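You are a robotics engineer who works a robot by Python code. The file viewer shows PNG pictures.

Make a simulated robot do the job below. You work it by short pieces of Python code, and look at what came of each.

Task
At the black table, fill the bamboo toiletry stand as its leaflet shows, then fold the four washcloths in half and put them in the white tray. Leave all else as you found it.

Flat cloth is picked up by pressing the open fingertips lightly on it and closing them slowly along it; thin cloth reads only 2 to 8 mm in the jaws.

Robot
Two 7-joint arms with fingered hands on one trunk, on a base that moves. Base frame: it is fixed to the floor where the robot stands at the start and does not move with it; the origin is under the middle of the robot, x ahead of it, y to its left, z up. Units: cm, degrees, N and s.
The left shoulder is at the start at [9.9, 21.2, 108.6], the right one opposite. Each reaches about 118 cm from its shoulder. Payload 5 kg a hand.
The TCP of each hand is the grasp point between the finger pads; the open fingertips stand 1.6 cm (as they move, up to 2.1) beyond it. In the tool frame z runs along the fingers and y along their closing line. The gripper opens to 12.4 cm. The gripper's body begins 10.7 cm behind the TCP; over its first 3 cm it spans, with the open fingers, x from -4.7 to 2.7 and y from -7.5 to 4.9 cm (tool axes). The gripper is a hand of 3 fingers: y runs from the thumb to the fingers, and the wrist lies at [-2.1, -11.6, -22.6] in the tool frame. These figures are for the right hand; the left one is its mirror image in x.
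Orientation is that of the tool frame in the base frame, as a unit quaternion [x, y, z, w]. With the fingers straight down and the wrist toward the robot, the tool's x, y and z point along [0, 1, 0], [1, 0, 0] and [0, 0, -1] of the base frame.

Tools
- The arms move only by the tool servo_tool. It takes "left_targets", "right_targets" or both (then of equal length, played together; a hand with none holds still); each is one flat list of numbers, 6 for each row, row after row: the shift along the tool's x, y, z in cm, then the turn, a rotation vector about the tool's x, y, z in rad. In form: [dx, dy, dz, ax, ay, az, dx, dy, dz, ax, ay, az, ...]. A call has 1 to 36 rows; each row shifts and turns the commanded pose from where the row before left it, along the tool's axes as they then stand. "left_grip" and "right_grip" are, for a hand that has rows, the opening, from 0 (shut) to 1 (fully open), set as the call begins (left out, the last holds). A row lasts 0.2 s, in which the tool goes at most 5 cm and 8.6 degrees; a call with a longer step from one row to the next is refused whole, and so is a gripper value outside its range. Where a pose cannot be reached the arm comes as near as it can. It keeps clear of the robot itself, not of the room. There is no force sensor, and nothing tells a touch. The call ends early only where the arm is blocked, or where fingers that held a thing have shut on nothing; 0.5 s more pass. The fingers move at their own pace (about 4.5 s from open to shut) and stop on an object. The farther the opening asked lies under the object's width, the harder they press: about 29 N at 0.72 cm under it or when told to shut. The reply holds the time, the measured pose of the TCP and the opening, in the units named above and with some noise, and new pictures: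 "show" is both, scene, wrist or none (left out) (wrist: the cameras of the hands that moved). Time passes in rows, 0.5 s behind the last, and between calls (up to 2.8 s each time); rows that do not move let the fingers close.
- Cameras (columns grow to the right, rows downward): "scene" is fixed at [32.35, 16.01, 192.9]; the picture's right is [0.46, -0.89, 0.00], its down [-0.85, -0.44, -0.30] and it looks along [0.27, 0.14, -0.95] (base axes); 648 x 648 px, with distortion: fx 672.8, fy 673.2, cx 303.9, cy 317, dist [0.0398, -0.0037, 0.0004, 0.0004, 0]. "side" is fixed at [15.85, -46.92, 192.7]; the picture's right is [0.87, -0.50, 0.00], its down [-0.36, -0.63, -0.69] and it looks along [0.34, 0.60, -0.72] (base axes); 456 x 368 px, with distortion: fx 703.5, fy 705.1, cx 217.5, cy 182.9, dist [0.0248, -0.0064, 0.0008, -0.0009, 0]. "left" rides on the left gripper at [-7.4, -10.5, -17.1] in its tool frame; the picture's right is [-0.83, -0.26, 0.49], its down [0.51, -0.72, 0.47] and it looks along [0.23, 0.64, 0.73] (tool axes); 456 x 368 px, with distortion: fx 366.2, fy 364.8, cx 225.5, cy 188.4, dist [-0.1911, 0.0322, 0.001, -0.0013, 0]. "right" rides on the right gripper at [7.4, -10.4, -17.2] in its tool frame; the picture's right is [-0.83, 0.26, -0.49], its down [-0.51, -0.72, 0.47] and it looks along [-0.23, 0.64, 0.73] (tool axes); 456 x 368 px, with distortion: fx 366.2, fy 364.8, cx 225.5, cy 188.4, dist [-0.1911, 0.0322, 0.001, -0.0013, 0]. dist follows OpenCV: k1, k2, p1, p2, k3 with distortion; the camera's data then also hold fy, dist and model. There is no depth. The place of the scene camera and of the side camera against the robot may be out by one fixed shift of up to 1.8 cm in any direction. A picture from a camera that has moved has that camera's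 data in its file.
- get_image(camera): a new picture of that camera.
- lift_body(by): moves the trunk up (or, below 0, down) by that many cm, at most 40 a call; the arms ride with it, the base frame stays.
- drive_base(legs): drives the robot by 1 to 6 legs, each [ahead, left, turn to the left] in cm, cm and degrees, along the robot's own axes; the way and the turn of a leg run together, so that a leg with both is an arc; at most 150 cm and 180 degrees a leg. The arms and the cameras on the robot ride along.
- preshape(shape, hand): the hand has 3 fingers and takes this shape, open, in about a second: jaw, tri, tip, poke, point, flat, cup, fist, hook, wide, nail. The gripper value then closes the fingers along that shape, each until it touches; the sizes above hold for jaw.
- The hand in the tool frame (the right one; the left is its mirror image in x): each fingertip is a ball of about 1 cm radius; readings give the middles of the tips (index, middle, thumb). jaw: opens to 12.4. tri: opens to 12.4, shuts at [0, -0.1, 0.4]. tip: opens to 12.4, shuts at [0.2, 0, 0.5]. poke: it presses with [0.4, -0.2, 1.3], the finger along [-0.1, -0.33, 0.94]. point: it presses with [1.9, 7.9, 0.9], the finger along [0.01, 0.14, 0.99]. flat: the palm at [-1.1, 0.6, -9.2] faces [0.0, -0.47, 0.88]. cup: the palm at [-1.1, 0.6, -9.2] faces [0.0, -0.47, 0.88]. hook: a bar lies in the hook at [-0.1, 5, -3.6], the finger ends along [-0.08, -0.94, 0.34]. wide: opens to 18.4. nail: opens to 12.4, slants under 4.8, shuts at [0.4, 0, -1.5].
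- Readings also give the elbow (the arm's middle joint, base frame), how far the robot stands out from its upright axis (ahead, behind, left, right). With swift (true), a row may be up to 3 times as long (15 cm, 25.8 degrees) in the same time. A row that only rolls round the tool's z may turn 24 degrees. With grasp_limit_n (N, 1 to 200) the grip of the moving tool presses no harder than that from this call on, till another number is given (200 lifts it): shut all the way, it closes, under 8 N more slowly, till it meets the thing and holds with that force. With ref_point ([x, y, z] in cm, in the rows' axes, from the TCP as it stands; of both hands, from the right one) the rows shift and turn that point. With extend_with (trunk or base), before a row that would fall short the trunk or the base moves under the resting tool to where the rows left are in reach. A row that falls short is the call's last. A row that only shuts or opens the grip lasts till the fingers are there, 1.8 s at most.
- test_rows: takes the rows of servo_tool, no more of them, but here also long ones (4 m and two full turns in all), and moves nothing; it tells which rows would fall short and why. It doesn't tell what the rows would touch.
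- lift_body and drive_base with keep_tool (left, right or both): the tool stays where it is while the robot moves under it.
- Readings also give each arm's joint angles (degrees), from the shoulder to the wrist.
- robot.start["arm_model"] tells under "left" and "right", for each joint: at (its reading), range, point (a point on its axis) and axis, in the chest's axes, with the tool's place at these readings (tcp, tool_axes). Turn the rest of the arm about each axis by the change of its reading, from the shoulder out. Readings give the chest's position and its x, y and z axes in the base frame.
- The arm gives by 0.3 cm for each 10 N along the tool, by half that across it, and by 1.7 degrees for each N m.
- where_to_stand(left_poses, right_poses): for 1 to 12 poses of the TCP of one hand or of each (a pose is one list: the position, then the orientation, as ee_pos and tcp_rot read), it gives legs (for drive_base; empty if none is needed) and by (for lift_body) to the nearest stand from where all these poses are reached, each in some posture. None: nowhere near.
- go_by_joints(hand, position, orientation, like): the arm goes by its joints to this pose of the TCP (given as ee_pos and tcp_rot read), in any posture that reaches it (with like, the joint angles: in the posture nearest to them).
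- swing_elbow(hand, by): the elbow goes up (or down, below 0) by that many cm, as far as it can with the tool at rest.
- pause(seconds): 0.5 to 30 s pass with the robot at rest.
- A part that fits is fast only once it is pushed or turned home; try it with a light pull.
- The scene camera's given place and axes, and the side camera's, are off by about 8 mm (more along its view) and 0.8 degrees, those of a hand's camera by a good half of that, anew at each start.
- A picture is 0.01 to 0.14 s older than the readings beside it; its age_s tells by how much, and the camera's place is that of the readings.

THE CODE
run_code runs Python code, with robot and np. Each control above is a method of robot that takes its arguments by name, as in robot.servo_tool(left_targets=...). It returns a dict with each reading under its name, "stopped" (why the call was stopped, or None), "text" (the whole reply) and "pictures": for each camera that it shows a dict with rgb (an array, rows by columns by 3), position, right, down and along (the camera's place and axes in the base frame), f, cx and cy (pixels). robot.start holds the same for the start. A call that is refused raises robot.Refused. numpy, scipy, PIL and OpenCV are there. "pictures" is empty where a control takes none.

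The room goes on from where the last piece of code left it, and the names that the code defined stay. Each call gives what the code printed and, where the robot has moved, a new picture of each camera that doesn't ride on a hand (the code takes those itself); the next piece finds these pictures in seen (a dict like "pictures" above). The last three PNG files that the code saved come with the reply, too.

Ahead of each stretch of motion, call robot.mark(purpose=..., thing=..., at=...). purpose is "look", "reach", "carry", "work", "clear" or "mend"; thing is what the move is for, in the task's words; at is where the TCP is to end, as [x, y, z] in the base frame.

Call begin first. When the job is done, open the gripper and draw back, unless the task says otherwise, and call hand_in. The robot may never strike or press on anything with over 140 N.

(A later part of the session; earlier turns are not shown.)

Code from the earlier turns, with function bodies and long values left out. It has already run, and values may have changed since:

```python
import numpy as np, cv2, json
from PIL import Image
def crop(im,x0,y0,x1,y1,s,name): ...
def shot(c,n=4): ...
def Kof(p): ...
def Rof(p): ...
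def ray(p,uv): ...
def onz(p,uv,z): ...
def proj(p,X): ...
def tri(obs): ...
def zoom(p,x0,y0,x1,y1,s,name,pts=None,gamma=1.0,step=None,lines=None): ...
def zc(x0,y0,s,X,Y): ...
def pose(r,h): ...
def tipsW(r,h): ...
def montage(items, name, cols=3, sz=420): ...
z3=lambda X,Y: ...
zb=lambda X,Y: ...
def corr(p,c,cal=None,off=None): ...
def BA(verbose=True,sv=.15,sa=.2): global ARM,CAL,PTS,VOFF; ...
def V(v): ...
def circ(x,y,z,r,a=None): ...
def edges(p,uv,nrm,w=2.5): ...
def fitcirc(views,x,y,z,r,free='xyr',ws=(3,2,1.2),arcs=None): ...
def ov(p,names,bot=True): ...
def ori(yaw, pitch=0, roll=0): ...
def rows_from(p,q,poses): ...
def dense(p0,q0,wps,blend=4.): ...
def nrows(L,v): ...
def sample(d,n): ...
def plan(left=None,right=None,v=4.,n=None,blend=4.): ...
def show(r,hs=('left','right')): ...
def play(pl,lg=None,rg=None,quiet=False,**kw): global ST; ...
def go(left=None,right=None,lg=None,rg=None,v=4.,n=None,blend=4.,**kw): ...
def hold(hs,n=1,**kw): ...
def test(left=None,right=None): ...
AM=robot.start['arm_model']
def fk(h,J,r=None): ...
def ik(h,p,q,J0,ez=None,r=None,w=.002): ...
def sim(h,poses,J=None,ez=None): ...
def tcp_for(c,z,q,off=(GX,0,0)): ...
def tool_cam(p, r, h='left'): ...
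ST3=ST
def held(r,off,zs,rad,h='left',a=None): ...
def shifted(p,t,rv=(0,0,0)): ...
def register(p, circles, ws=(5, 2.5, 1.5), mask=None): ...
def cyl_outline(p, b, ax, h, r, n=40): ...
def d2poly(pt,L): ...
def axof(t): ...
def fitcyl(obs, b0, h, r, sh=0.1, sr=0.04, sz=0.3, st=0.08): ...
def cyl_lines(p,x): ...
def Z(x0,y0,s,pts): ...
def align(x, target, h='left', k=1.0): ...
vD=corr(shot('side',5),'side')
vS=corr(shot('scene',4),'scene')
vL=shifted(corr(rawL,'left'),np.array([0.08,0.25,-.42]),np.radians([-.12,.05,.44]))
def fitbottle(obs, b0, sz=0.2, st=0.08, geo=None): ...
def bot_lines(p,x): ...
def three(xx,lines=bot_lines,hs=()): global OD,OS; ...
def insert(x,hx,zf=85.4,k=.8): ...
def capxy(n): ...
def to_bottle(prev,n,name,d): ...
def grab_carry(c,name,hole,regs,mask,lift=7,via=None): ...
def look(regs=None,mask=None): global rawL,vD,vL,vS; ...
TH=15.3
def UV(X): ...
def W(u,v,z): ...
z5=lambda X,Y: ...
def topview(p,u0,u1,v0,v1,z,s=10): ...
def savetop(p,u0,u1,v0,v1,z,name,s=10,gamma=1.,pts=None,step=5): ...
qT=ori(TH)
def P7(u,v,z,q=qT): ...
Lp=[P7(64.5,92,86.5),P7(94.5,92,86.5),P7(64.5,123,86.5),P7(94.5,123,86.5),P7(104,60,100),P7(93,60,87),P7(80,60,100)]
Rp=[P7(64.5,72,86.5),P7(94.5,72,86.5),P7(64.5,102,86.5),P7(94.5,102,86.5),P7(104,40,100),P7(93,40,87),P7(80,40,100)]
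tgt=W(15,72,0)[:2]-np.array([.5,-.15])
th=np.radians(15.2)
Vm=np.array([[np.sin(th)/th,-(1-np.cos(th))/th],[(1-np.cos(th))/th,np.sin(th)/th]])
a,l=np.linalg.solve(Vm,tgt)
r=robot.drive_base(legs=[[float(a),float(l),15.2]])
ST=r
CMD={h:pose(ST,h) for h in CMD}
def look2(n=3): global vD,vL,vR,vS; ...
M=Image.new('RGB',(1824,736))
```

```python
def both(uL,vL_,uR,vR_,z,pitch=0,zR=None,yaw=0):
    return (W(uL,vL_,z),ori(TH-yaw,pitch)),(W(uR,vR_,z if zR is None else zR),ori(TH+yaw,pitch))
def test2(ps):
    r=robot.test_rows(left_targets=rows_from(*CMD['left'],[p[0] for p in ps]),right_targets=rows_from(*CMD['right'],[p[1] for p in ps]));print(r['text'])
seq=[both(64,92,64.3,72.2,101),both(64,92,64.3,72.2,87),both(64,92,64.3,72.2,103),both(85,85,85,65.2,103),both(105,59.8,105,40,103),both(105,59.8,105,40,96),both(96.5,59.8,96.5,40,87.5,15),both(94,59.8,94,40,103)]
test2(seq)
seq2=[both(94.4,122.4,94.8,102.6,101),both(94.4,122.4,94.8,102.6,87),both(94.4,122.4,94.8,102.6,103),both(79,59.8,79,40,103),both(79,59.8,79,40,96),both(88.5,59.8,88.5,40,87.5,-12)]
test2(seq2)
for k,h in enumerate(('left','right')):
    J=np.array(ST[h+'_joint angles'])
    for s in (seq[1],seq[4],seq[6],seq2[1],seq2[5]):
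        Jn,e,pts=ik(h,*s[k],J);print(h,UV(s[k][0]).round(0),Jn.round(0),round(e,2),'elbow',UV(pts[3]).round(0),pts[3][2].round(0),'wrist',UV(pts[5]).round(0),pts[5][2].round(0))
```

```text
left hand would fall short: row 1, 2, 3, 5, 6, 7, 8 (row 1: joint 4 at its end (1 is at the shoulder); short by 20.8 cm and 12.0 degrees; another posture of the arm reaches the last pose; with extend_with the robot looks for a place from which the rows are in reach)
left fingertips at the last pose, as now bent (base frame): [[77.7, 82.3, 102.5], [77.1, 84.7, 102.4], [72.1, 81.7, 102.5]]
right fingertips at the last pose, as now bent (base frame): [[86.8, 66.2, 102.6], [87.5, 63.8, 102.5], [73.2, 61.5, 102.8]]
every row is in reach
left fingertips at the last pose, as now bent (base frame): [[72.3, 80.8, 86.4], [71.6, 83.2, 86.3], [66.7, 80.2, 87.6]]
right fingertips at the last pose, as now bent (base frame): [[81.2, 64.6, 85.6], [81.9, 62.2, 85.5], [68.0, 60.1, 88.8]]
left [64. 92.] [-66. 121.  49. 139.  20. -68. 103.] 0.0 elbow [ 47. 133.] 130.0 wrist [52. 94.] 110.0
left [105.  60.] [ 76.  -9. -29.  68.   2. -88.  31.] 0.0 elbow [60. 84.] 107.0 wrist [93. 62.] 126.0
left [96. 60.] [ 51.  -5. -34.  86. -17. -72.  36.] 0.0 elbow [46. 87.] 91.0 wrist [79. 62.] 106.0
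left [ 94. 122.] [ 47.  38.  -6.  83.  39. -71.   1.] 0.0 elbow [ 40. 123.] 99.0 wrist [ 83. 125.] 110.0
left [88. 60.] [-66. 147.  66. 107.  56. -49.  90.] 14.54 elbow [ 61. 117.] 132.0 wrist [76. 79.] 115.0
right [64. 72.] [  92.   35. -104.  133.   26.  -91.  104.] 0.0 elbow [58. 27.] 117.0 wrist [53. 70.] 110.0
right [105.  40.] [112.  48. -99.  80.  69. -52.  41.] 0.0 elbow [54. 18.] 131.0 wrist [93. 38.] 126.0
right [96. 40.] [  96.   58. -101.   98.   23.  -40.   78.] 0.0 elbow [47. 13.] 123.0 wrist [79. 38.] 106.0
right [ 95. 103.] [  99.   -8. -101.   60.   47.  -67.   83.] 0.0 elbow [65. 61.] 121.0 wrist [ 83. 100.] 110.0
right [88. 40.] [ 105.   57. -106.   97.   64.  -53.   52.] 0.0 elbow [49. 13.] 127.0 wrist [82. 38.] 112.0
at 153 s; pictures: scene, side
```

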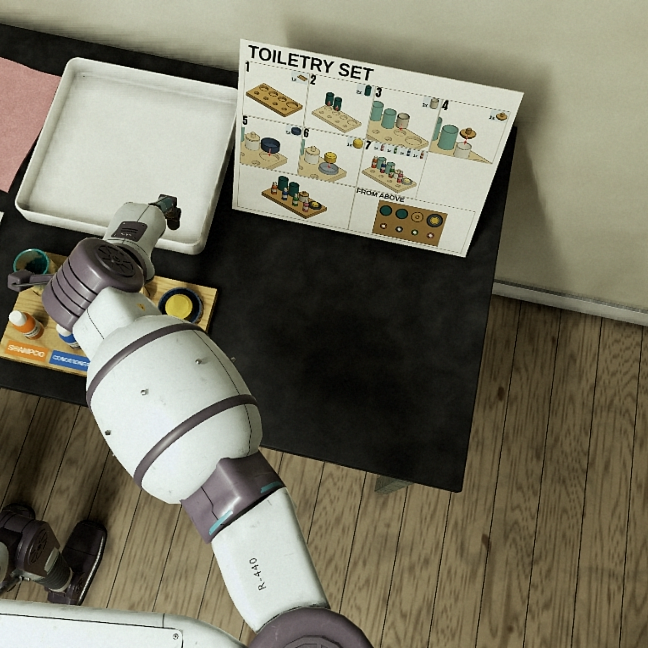

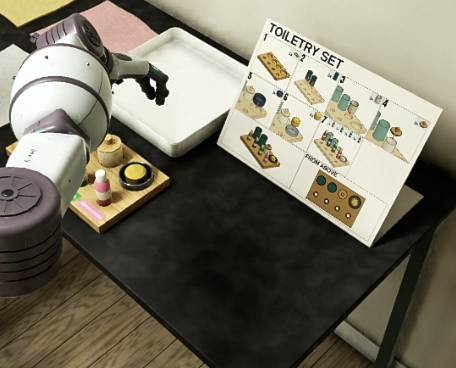

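```python
def jac(h,J,r):
    P0,Q0,_=fk(h,J,r);M=np.zeros((6,7))
    for i in range(7):
        d=np.zeros(7);d[i]=.01;P1,Q1,_=fk(h,J+d,r);M[:3,i]=(P1-P0)/.01;M[3:,i]=(Q1*Q0.inv()).as_rotvec()*30/.01
    return M,P0,Q0
def simj(h,J,poses,r=None,Wt=None,k=0,Jn=None):
    r=r or ST;J=np.array(J,float);out=[];rg=np.array(AM[h]['range']);Wt=np.ones(7) if Wt is None else Wt
    for p,q in poses:
        for it in range(3):
            M,P0,Q0=jac(h,J,r);e=np.r_[p-P0,(q*Q0.inv()).as_rotvec()*30]
            Wi=np.diag(1/Wt);Pi=Wi@M.T@np.linalg.inv(M@Wi@M.T+1e-4*np.eye(6))
            dJ=Pi@e
            if k and it==0: dJ=dJ+k*(np.eye(7)-Pi@M)@((rg.mean(1) if Jn is None else Jn)-J)
            J=np.clip(J+dJ,rg[:,0],rg[:,1])
        P0,Q0,pts=fk(h,J,r);out.append((J.copy(),np.linalg.norm(P0-p),pts))
    return out
def path(p0,q0,wps,v=4,blend=4):
    d=dense(np.array(p0),q0,wps,blend);return sample(d,nrows(d[0][-1],v))
cases=[([4.3,77.3,18.9,111,68.1,-61,18.7],path([60.7,56.8,103],ori(0),[((55.3,15.9,103),ori(-10)),((55.3,9.9,97.5),ori(-10))]),[53.4,40.2,-43.1,136,29.1,-97.2,50.4]),
([47.9,41.7,-46.2,133.1,23,-89.4,50.4],path([55.2,9.8,90.8],ori(-10),[((55.2,9.8,102.8),ori(-10)),((49.9,66,102.5),ori(15)),((48.9,72,97),ori(15)),((48.9,72,94),ori(15))]),[-10.9,55.9,42.4,106.3,58.8,-66.4,7.7]),
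([-11.5,55.6,39.2,107.3,53.2,-63.2,9.6],path([49.2,71.8,91.6],ori(15,0,-3.8),[((49.2,71.8,101),ori(15,0,-3.8)),((75.5,20,102),ori(-5)),((78.5,15,97),ori(-5))]),[-48,143.9,45.7,102.6,57.4,-41.3,81.6])]
for k in(0,.02,.05,.1):
    for J0,ps,J1 in cases:
        o=simj('left',J0,ps,ST3,k=k);print(k,o[-1][0].round(0),J1,o[-1][2][3].round(0))
print(robot.test_rows(left_targets=[0,1,0,0,0,0]).keys())
```

```text
0 [ 60.  45. -51. 136.  32. -94.  56.] [53.4, 40.2, -43.1, 136, 29.1, -97.2, 50.4] [ 30.  53. 105.]
0 [ -1.  49.  42. 106.  54. -75.   2.] [-10.9, 55.9, 42.4, 106.3, 58.8, -66.4, 7.7] [ -3.  59. 102.]
0 [ 66.  34. -42. 103.  33. -84.  37.] [-48, 143.9, 45.7, 102.6, 57.4, -41.3, 81.6] [ 36.  46. 104.]
0.02 [ 53.  40. -43. 136.  29. -97.  50.] [53.4, 40.2, -43.1, 136, 29.1, -97.2, 50.4] [ 28.  50. 100.]
0.02 [ -8.  54.  42. 106.  57. -69.   6.] [-10.9, 55.9, 42.4, 106.3, 58.8, -66.4, 7.7] [ -5.  61. 106.]
0.02 [ 64.  33. -40. 103.  32. -85.  36.] [-48, 143.9, 45.7, 102.6, 57.4, -41.3, 81.6] [ 36.  45. 103.]
0.05 [ 52.  39. -42. 136.  29. -98.  49.] [53.4, 40.2, -43.1, 136, 29.1, -97.2, 50.4] [ 28.  50. 100.]
0.05 [ -4.  51.  42. 106.  55. -72.   4.] [-10.9, 55.9, 42.4, 106.3, 58.8, -66.4, 7.7] [ -4.  60. 104.]
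0.05 [ 63.  31. -37. 103.  30. -86.  34.] [-48, 143.9, 45.7, 102.6, 57.4, -41.3, 81.6] [ 36.  44. 102.]
0.1 [ 51.  38. -40. 136.  28. -99.  48.] [53.4, 40.2, -43.1, 136, 29.1, -97.2, 50.4] [28. 49. 99.]
0.1 [ -0.  49.  42. 106.  54. -75.   2.] [-10.9, 55.9, 42.4, 106.3, 58.8, -66.4, 7.7] [ -3.  59. 102.]
0.1 [ 62.  29. -34. 103.  29. -87.  32.] [-48, 143.9, 45.7, 102.6, 57.4, -41.3, 81.6] [ 36.  43. 101.]
dict_keys(['stopped', 'text', 'every row is in reach', 'left fingertips at the last pose, as now bent (base frame)', 'pictures'])
at 153 s; pictures: scene, side
```

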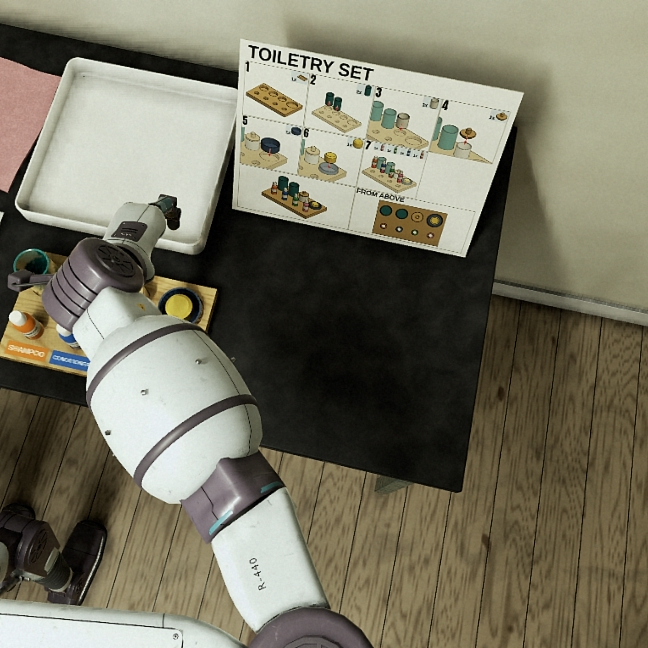

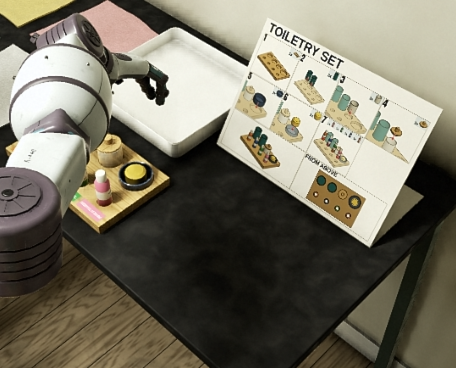

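```python
robot.mark(purpose='reach',thing='yellow washcloth',at=[float(x) for x in W(94.4,122.4,86.8)])
r=robot.lift_body(by=6.5);ST=r;CMD={h:pose(ST,h) for h in CMD};show(r);print(r['chest axes'],r['trunk travel left (down, up)'])
def plan2(ps,v=4,n=None,blend=4): return plan(left=[p[0] for p in ps],right=[p[1] for p in ps],v=v,n=n,blend=blend)
def chk(pl,ks=(0,.02)):
    t=robot.test_rows(**{h+'_targets':rows_from(*CMD[h],pl[h]) for h in pl});print(len(pl['left']),t['text'].split('fingertips')[0][:400])
    for h in pl:
        for k in ks:
            o=simj(h,ST[h+'_joint angles'],pl[h],k=k);i=np.argmin([x[2][3][2] for x in o])
            print(h,k,'end J',o[-1][0].round(0),'err',round(max(x[1] for x in o),1),'end elbow',UV(o[-1][2][3]).round(0),o[-1][2][3][2].round(0),'lowest',UV(o[i][2][3]).round(0),o[i][2][3][2].round(0))
    return 'every row is in reach' in t['text']
pl=plan2([both(92,122.4,92,98,101),both(94.4,122.4,94.8,102.6,93)])
chk(pl)
```

```text
t 154.8 stopped None chest [-6.2, 73.19, 137.84]
left [ 27.56 131.02 111.48] err [0. 0. 0.] [0. 0. 0.] w 3.57 J [-5.5, 60.8, 24.0, 135.7, 46.1, -89.2, 40.9] el [-23.08, 134.59, 115.39] tips [[-0.94, 2.66, 0.43], [1.6, 2.7, 0.53], [-0.05, -2.95, 0.4]]
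right [ 55.61  52.9  108.14] err [0. 0. 0.] [0. 0. 0.] w 12.39 J [61.2, 82.8, -61.4, 131.1, 52.5, -63.2, 54.9] el [21.58, 10.1, 133.59] tips [[0.91, 7.08, 0.41], [-1.67, 7.21, 0.51], [-0.03, -7.18, 0.15]]
[[0.9558, 0.2615, -0.1346], [-0.2639, 0.9646, 0.0004], [0.1299, 0.0351, 0.9909]] [-56.0, 0.3]
22 every row is in reach
left 
left 0 end J [ 43.  43. -22.  75.  45. -63.   5.] err 0.0 end elbow [ 39. 125.] 111.0 lowest [ 39. 125.] 111.0
left 0.02 end J [ 43.  43. -22.  75.  45. -63.   5.] err 0.0 end elbow [ 39. 125.] 111.0 lowest [ 39. 125.] 111.0
right 0 end J [ 73. -12. -76.  49.  27. -70.  65.] err 0.0 end elbow [58. 65.] 119.0 lowest [57. 36.] 118.0
right 0.02 end J [ 68. -14. -65.  49.  16. -72.  59.] err 0.0 end elbow [56. 66.] 116.0 lowest [56. 41.] 115.0
at 155 s; pictures: scene, side
```

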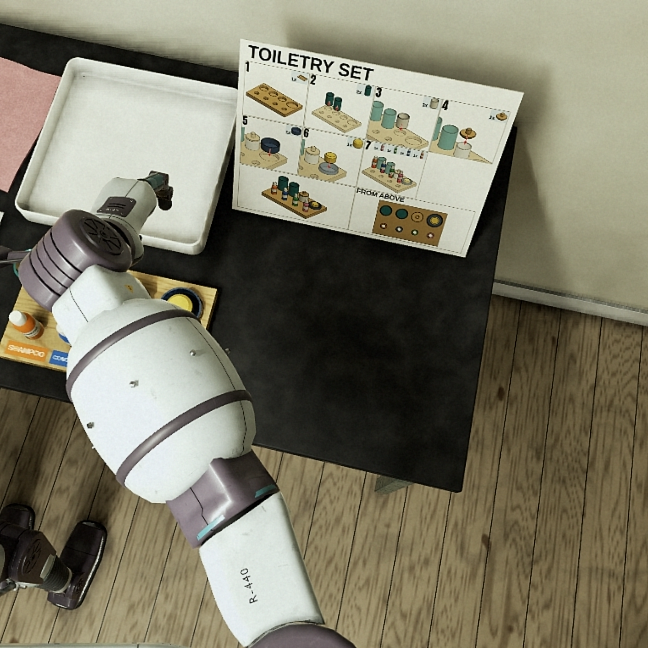

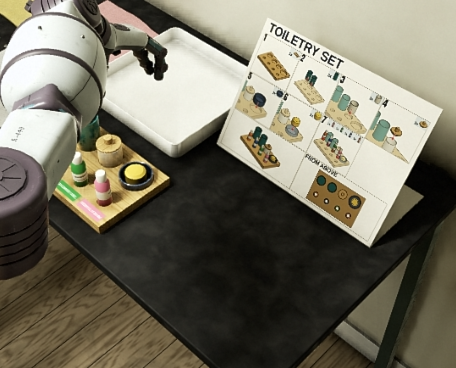

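```python
pl=plan2([both(92,122.4,92,98,101),both(94.4,122.4,94.8,102.6,90.5)])
play(pl,lg=5,rg=5)
def two(name='a.png',gamma=.9):
    M=Image.new('RGB',(1596,644))
    for i,p in enumerate((vL,vR)):
        M.paste(Image.fromarray((255*(p['rgb']/255.)**gamma).astype(np.uint8)).resize((798,644),Image.BICUBIC),(798*i,0))
    M.save(name)
look2();two()
def tops(u0,u1,v0,v1,z,name='b.png',s=14,cams=None):
    ims=[]
    pts=UV(np.r_[tipsW(ST,'left'),tipsW(ST,'right')])
    for p in cams or (vL,vR):
        savetop(p,u0,u1,v0,v1,z,'_t.png',s=s,pts=pts);ims.append(Image.open('_t.png').copy())
    M=Image.new('RGB',(sum(i.width for i in ims),ims[0].height))
    for k,i in enumerate(ims): M.paste(i,(k*i.width,0))
    M.save(name);import os;os.remove('_t.png')
tops(75,115,90,135,85.4)
```

```text
t 160.0 stopped None chest [-6.46, 73.17, 137.9]
left [ 58.66 142.83  90.78] err [-0.1  -0.14  0.28] [-0.  -0.3 -0.1] w 4.93 J [42.1, 42.1, -21.1, 73.1, 44.4, -60.8, 3.8] el [4.21, 130.31, 109.61] tips [[-0.95, 3.42, 0.45], [1.63, 3.36, 0.54], [0.03, -3.62, 0.36]]
right [ 64.43 123.8   90.76] err [ 0.06 -0.18  0.26] [-0.3 -0.2 -0.2] w 5.0 J [77.0, -12.4, -87.9, 45.7, 35.7, -64.7, 70.3] el [39.01, 77.91, 121.6] tips [[0.79, 3.57, 0.45], [-1.5, 3.39, 0.49], [0.02, -3.48, 0.29]]
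at 160 s; pictures: scene, side, a.png, b.png
```

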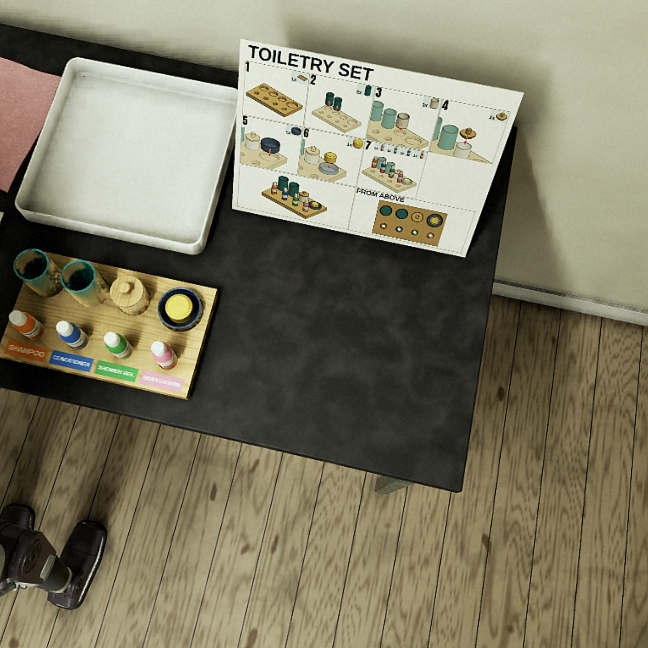

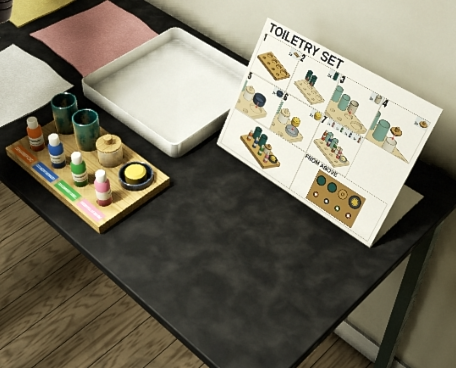

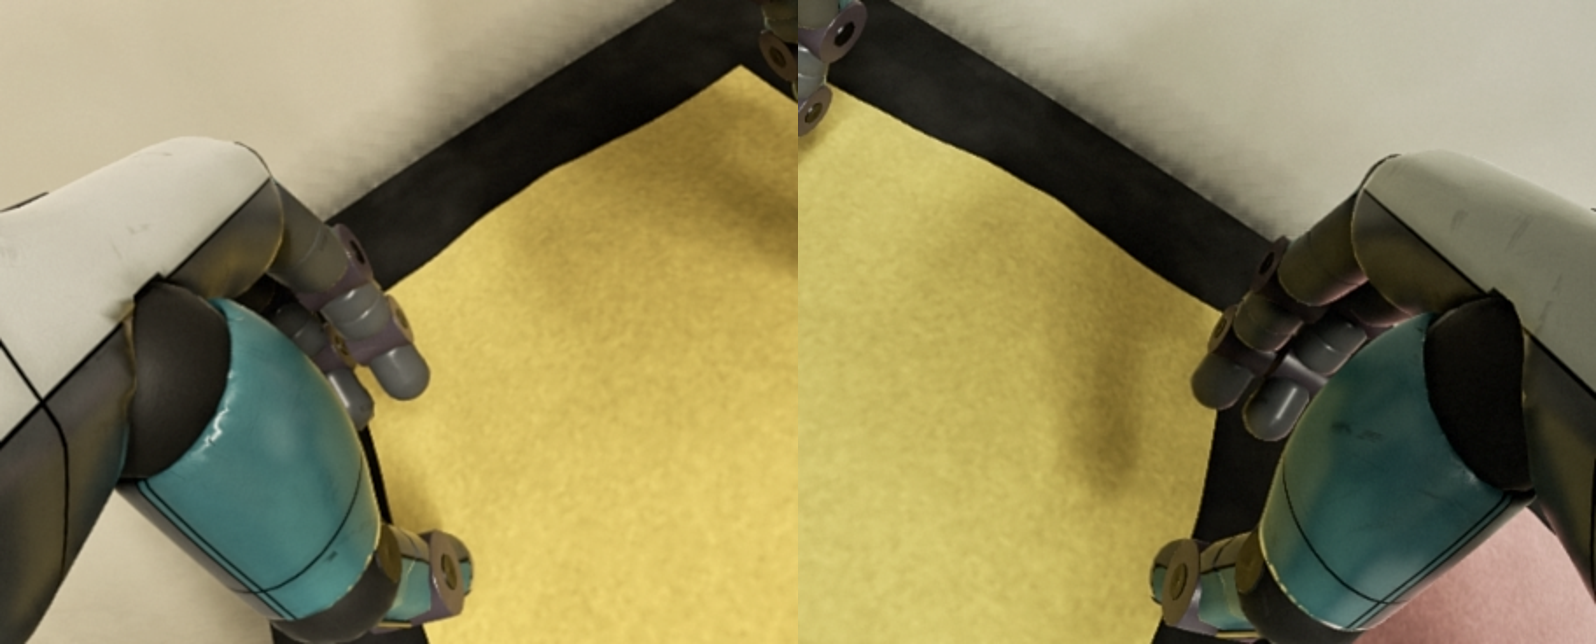

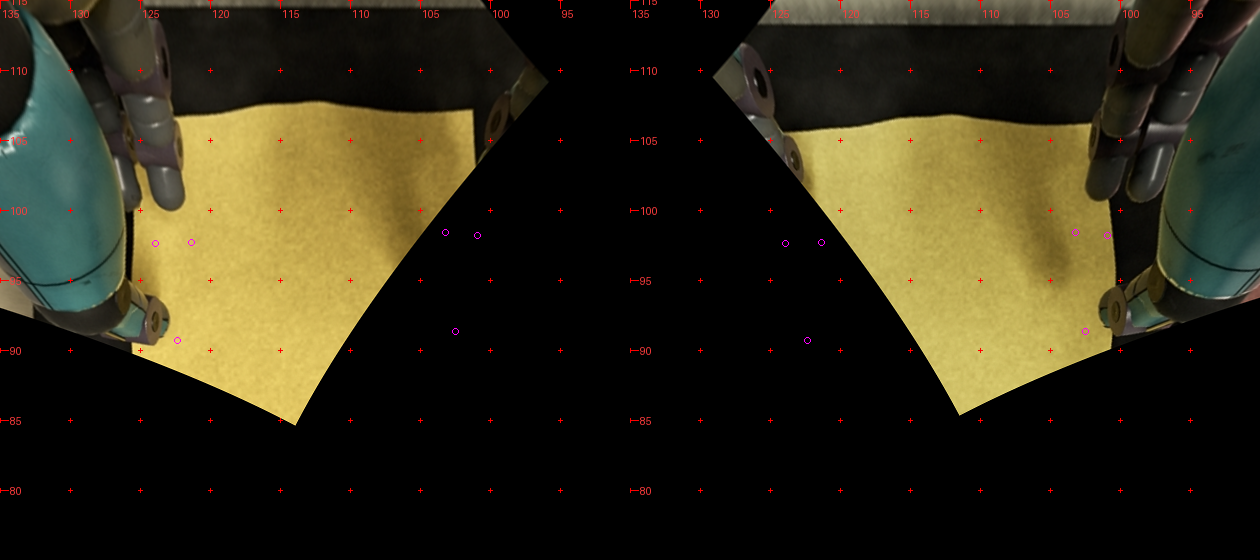

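```python
def brief(r=None):
    r=r or ST
    for h in('left','right'):
        p,q=pose(r,h);print(h,'uvz',UV(p).round(2),p[2],'errz',round(p[2]-CMD[h][0][2],2),'rot',np.degrees((q*CMD[h][1].inv()).as_rotvec()).round(1),'w',r[h+'_gripper_width'],'tips',r[h+'_fingertips'],'elbow',UV(r[h+'_elbow']).round(0),r[h+'_elbow'][2],'J',np.round(r[h+'_joint angles']))
    if r['stopped']: print('STOP',r['stopped'])
def go2(ps,v=4,n=None,blend=4,**kw):
    r=play(plan2(ps,v,n,blend),quiet=True,**kw);brief(r);return r
go2([both(94.3,122.7,94.3,103.1,86.75,zR=86.35)],v=1.6)
look2(2);two()
```

```text
left uvz [ 94.16 122.55] 86.97 errz 0.22 rot [-0.  -0.3 -0.1] w 4.93 tips [[-0.95, 3.42, 0.45], [1.63, 3.36, 0.54], [0.03, -3.62, 0.36]] elbow [ 38. 124.] 108.52 J [ 41.  41. -21.  70.  44. -57.   2.]
right uvz [ 94.33 102.96] 86.64 errz 0.29 rot [-0.2 -0.3 -0.2] w 5.0 tips [[0.79, 3.57, 0.45], [-1.5, 3.39, 0.49], [0.02, -3.48, 0.29]] elbow [57. 67.] 119.62 J [ 74. -15. -88.  41.  34. -61.  70.]
at 162 s; pictures: scene, side, a.png
```

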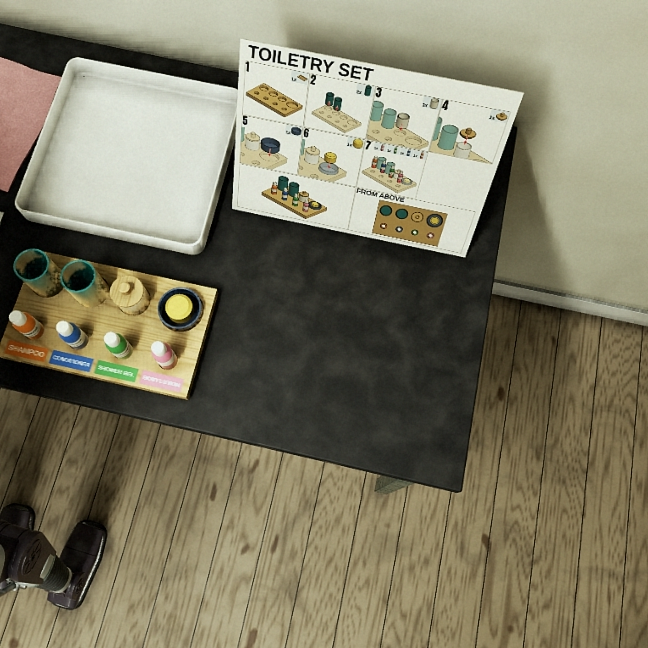

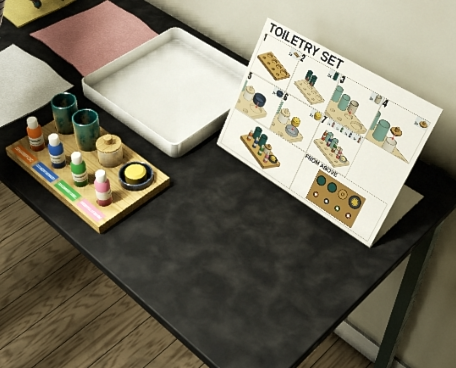

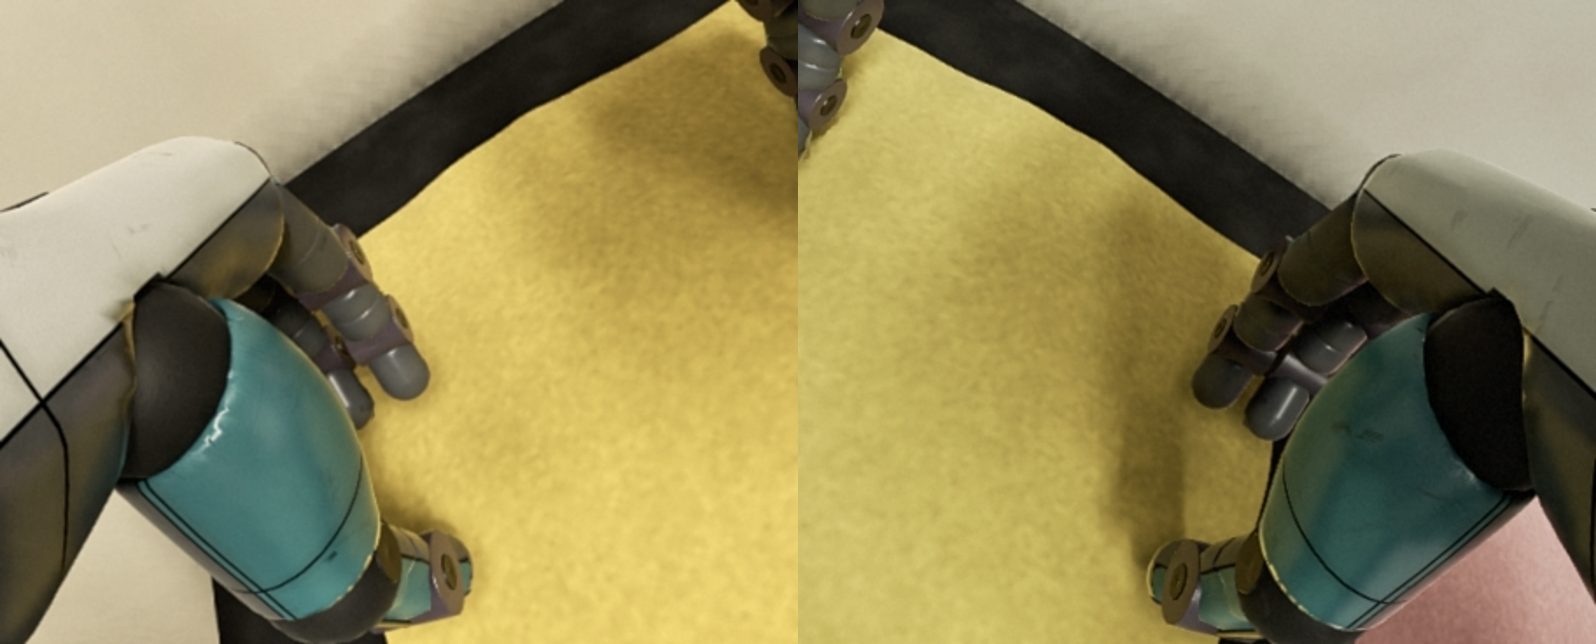

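```python
def nudge(dzL,dzR,n=2,**kw):
    r=go(left=[(CMD['left'][0]+[0,0,dzL],CMD['left'][1])],right=[(CMD['right'][0]+[0,0,dzR],CMD['right'][1])],n=n,quiet=True,**kw);brief(r)
pL,pR=vL,vR
nudge(-.5,-.5)
look2(2);two()
```

```text
left uvz [ 94.18 122.56] 86.56 errz 0.31 rot [ 0.  -0.3 -0.1] w 4.93 tips [[-0.95, 3.42, 0.45], [1.63, 3.36, 0.54], [0.03, -3.62, 0.36]] elbow [ 38. 124.] 108.41 J [ 41.  41. -21.  70.  44. -57.   2.]
right uvz [ 94.33 102.96] 86.14 errz 0.29 rot [-0.2 -0.3 -0.1] w 5.0 tips [[0.79, 3.57, 0.45], [-1.5, 3.39, 0.49], [0.02, -3.48, 0.29]] elbow [57. 67.] 119.4 J [ 74. -15. -88.  40.  33. -61.  70.]
at 162 s; pictures: scene, side, a.png
```

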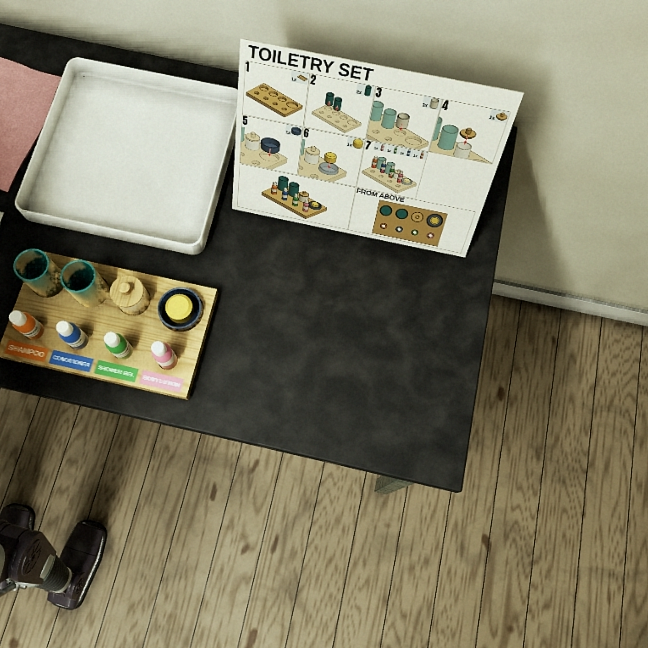

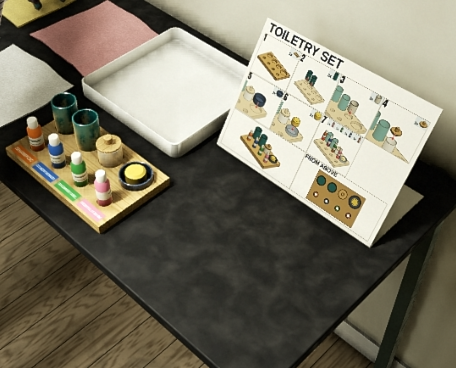

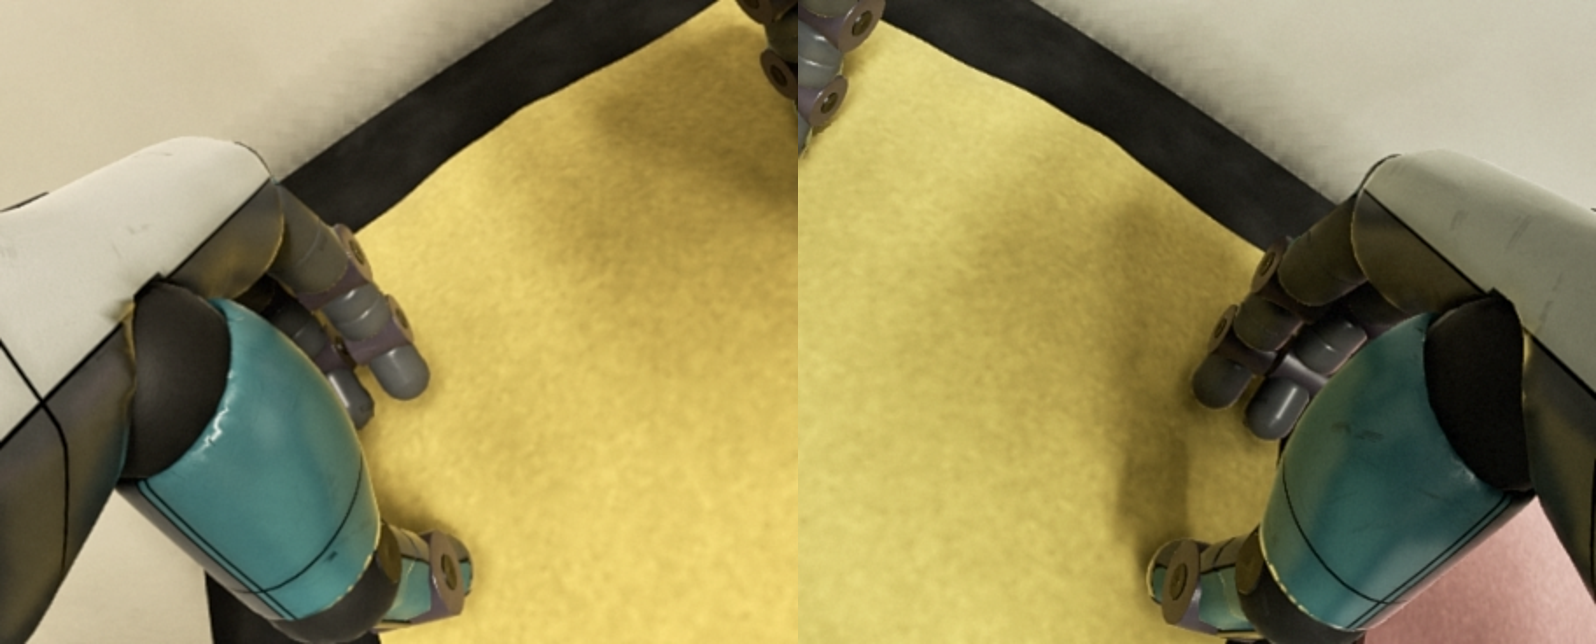

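```python
nudge(-.15,-.45)
```

```text
left uvz [ 94.17 122.6 ] 86.51 errz 0.41 rot [ 0.1 -0.4 -0.1] w 5.0 tips [[-0.95, 3.42, 0.45], [1.43, 3.41, 0.54], [0.08, -3.52, 0.29]] elbow [ 38. 124.] 108.39 J [ 41.  41. -21.  70.  44. -57.   2.]
right uvz [ 94.4  102.93] 85.73 errz 0.33 rot [-0.2 -0.3 -0.2] w 5.0 tips [[0.79, 3.57, 0.45], [-1.67, 3.52, 0.45], [0.02, -3.48, 0.29]] elbow [56. 67.] 119.33 J [ 74. -15. -88.  39.  33. -60.  70.]
at 163 s; pictures: scene, side
```

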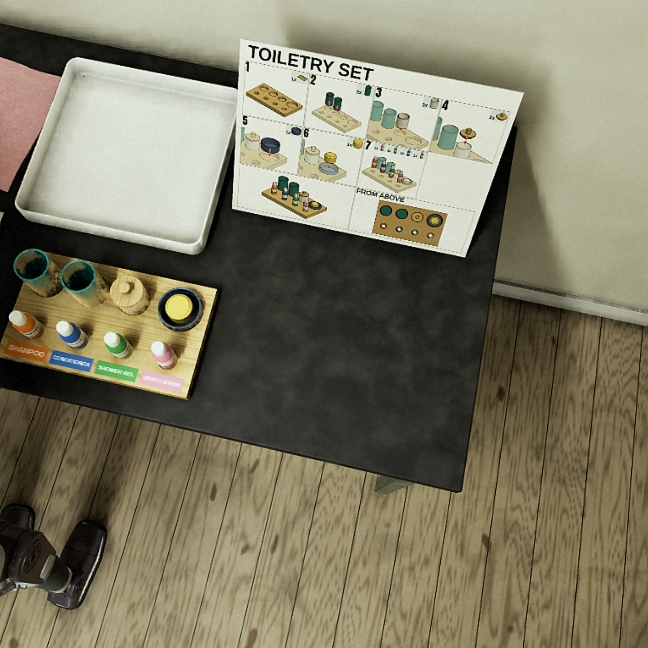

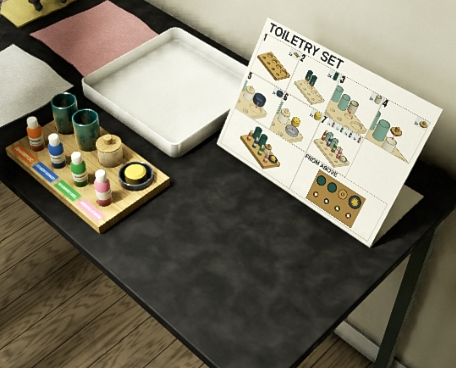

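```python
robot.mark(purpose='work',thing='yellow washcloth (fold in half)',at=[float(x) for x in W(94.3,122.7,102)])
nudge(0,-.2,n=2)
r=hold(['left','right'],1,lg=0,rg=0,grasp_limit_n=25,quiet=True);brief(r)
look2(2);two()
```

```text
left uvz [ 94.17 122.57] 86.51 errz 0.41 rot [ 0.1 -0.4 -0.1] w 4.93 tips [[-0.83, 3.41, 0.54], [1.52, 3.47, 0.48], [0.08, -3.52, 0.29]] elbow [ 38. 124.] 108.39 J [ 41.  41. -21.  70.  44. -57.   2.]
right uvz [ 94.37 102.9 ] 85.69 errz 0.49 rot [-0.2 -0.4 -0.1] w 5.0 tips [[0.79, 3.57, 0.45], [-1.67, 3.52, 0.45], [0.02, -3.48, 0.29]] elbow [56. 67.] 119.2 J [ 73. -15. -88.  39.  33. -60.  70.]
left uvz [ 94.12 122.51] 86.69 errz 0.59 rot [-0.1 -0.3 -0.1] w 0.24 tips [[-0.8, 0.6, 0.33], [1.56, 0.4, 0.46], [-0.09, -1.17, 0.23]] elbow [ 38. 124.] 108.39 J [ 41.  41. -21.  70.  44. -57.   2.]
right uvz [ 94.29 102.93] 85.66 errz 0.46 rot [-0.2 -0.3 -0.2] w 0.28 tips [[0.78, 0.03, 0.4], [-1.51, 0.11, 0.17], [-0.01, -1.98, 0.3]] elbow [56. 67.] 119.2 J [ 73. -15. -88.  39.  33. -60.  70.]
at 167 s; pictures: scene, side, a.png
```

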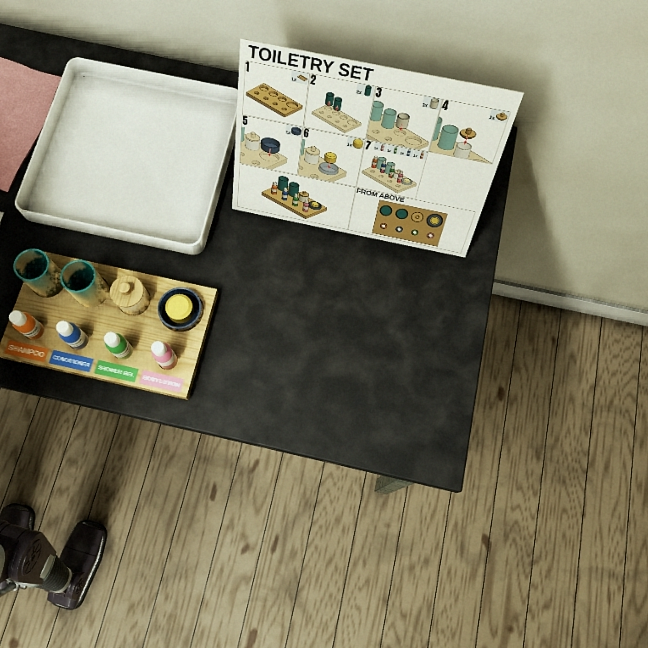

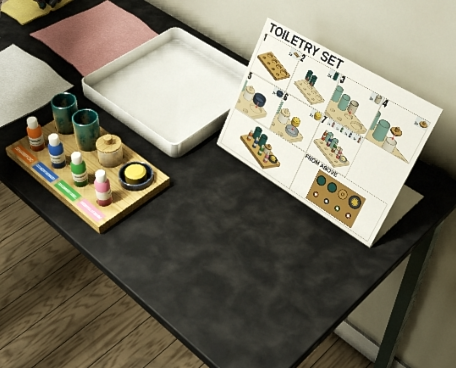

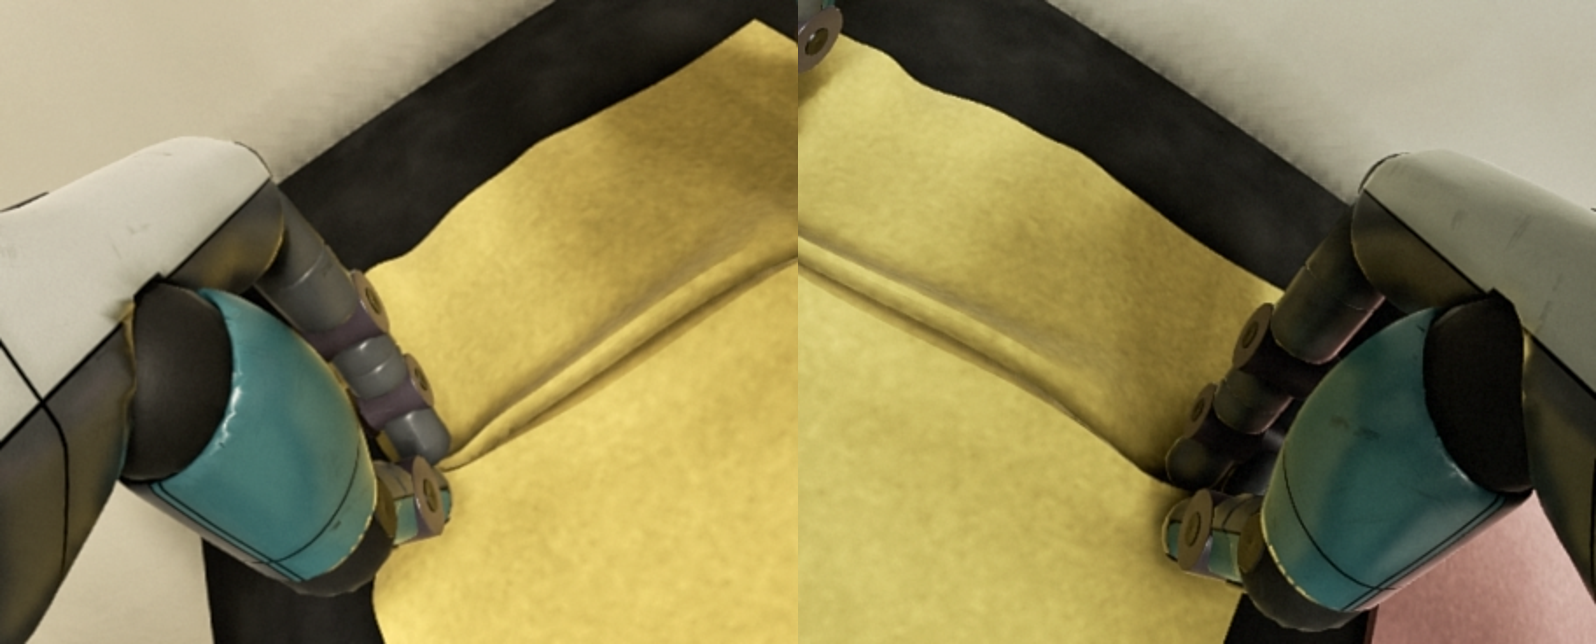

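```python
nudge(4.5,4.5,n=5)
look2(2);two()
```

```text
left uvz [ 94.13 122.57] 90.91 errz 0.31 rot [ 0.  -0.3 -0.1] w 0.0 tips [[-0.78, 0.53, 0.27], [1.6, -0.26, 0.13], [0.17, -0.66, 0.18]] elbow [ 38. 125.] 109.6 J [ 42.  42. -21.  73.  44. -61.   4.]
right uvz [ 94.36 102.91] 90.05 errz 0.35 rot [-0.2 -0.3 -0.2] w 0.0 tips [[0.77, 0.09, 0.43], [-1.68, -0.17, 0.25], [-0.01, -2.04, 0.35]] elbow [58. 65.] 121.1 J [ 76. -13. -88.  46.  35. -65.  71.]
at 169 s; pictures: scene, side, a.png
```

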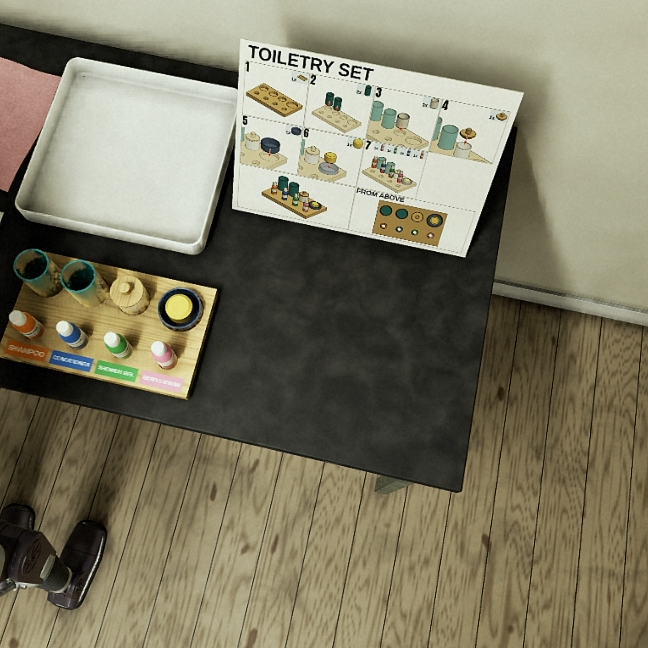

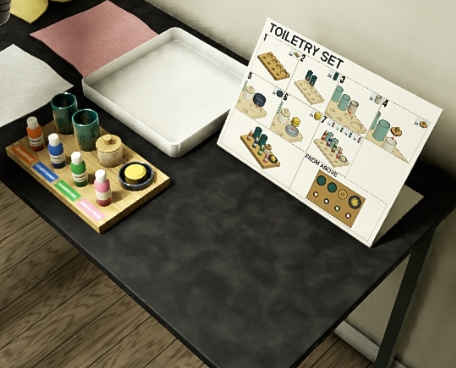

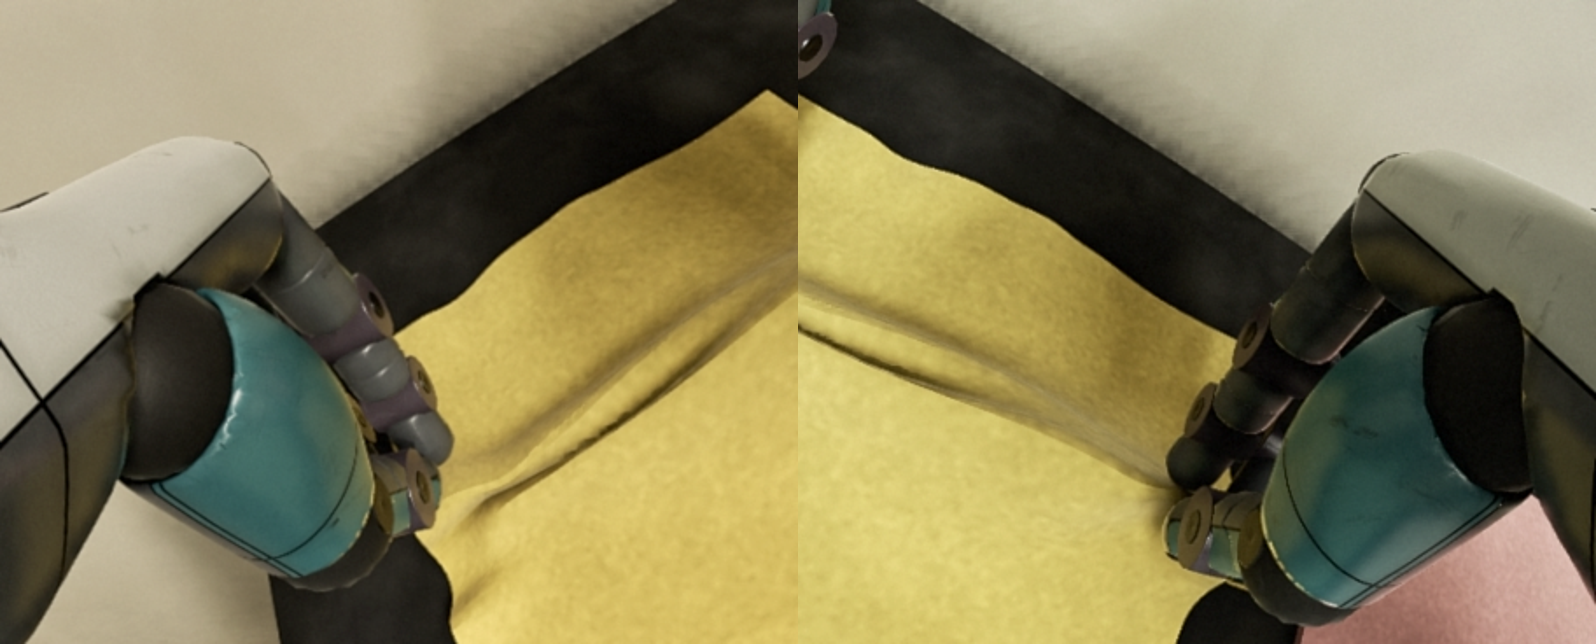

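```python
look2(4)
zoom(vL,170,170,400,368,5,'a.png');zoom(vR,120,170,350,368,5,'b.png')
tops(75,115,90,135,85.2,'c.png')
```

```text
at 169 s; pictures: a.png, b.png, c.png
```

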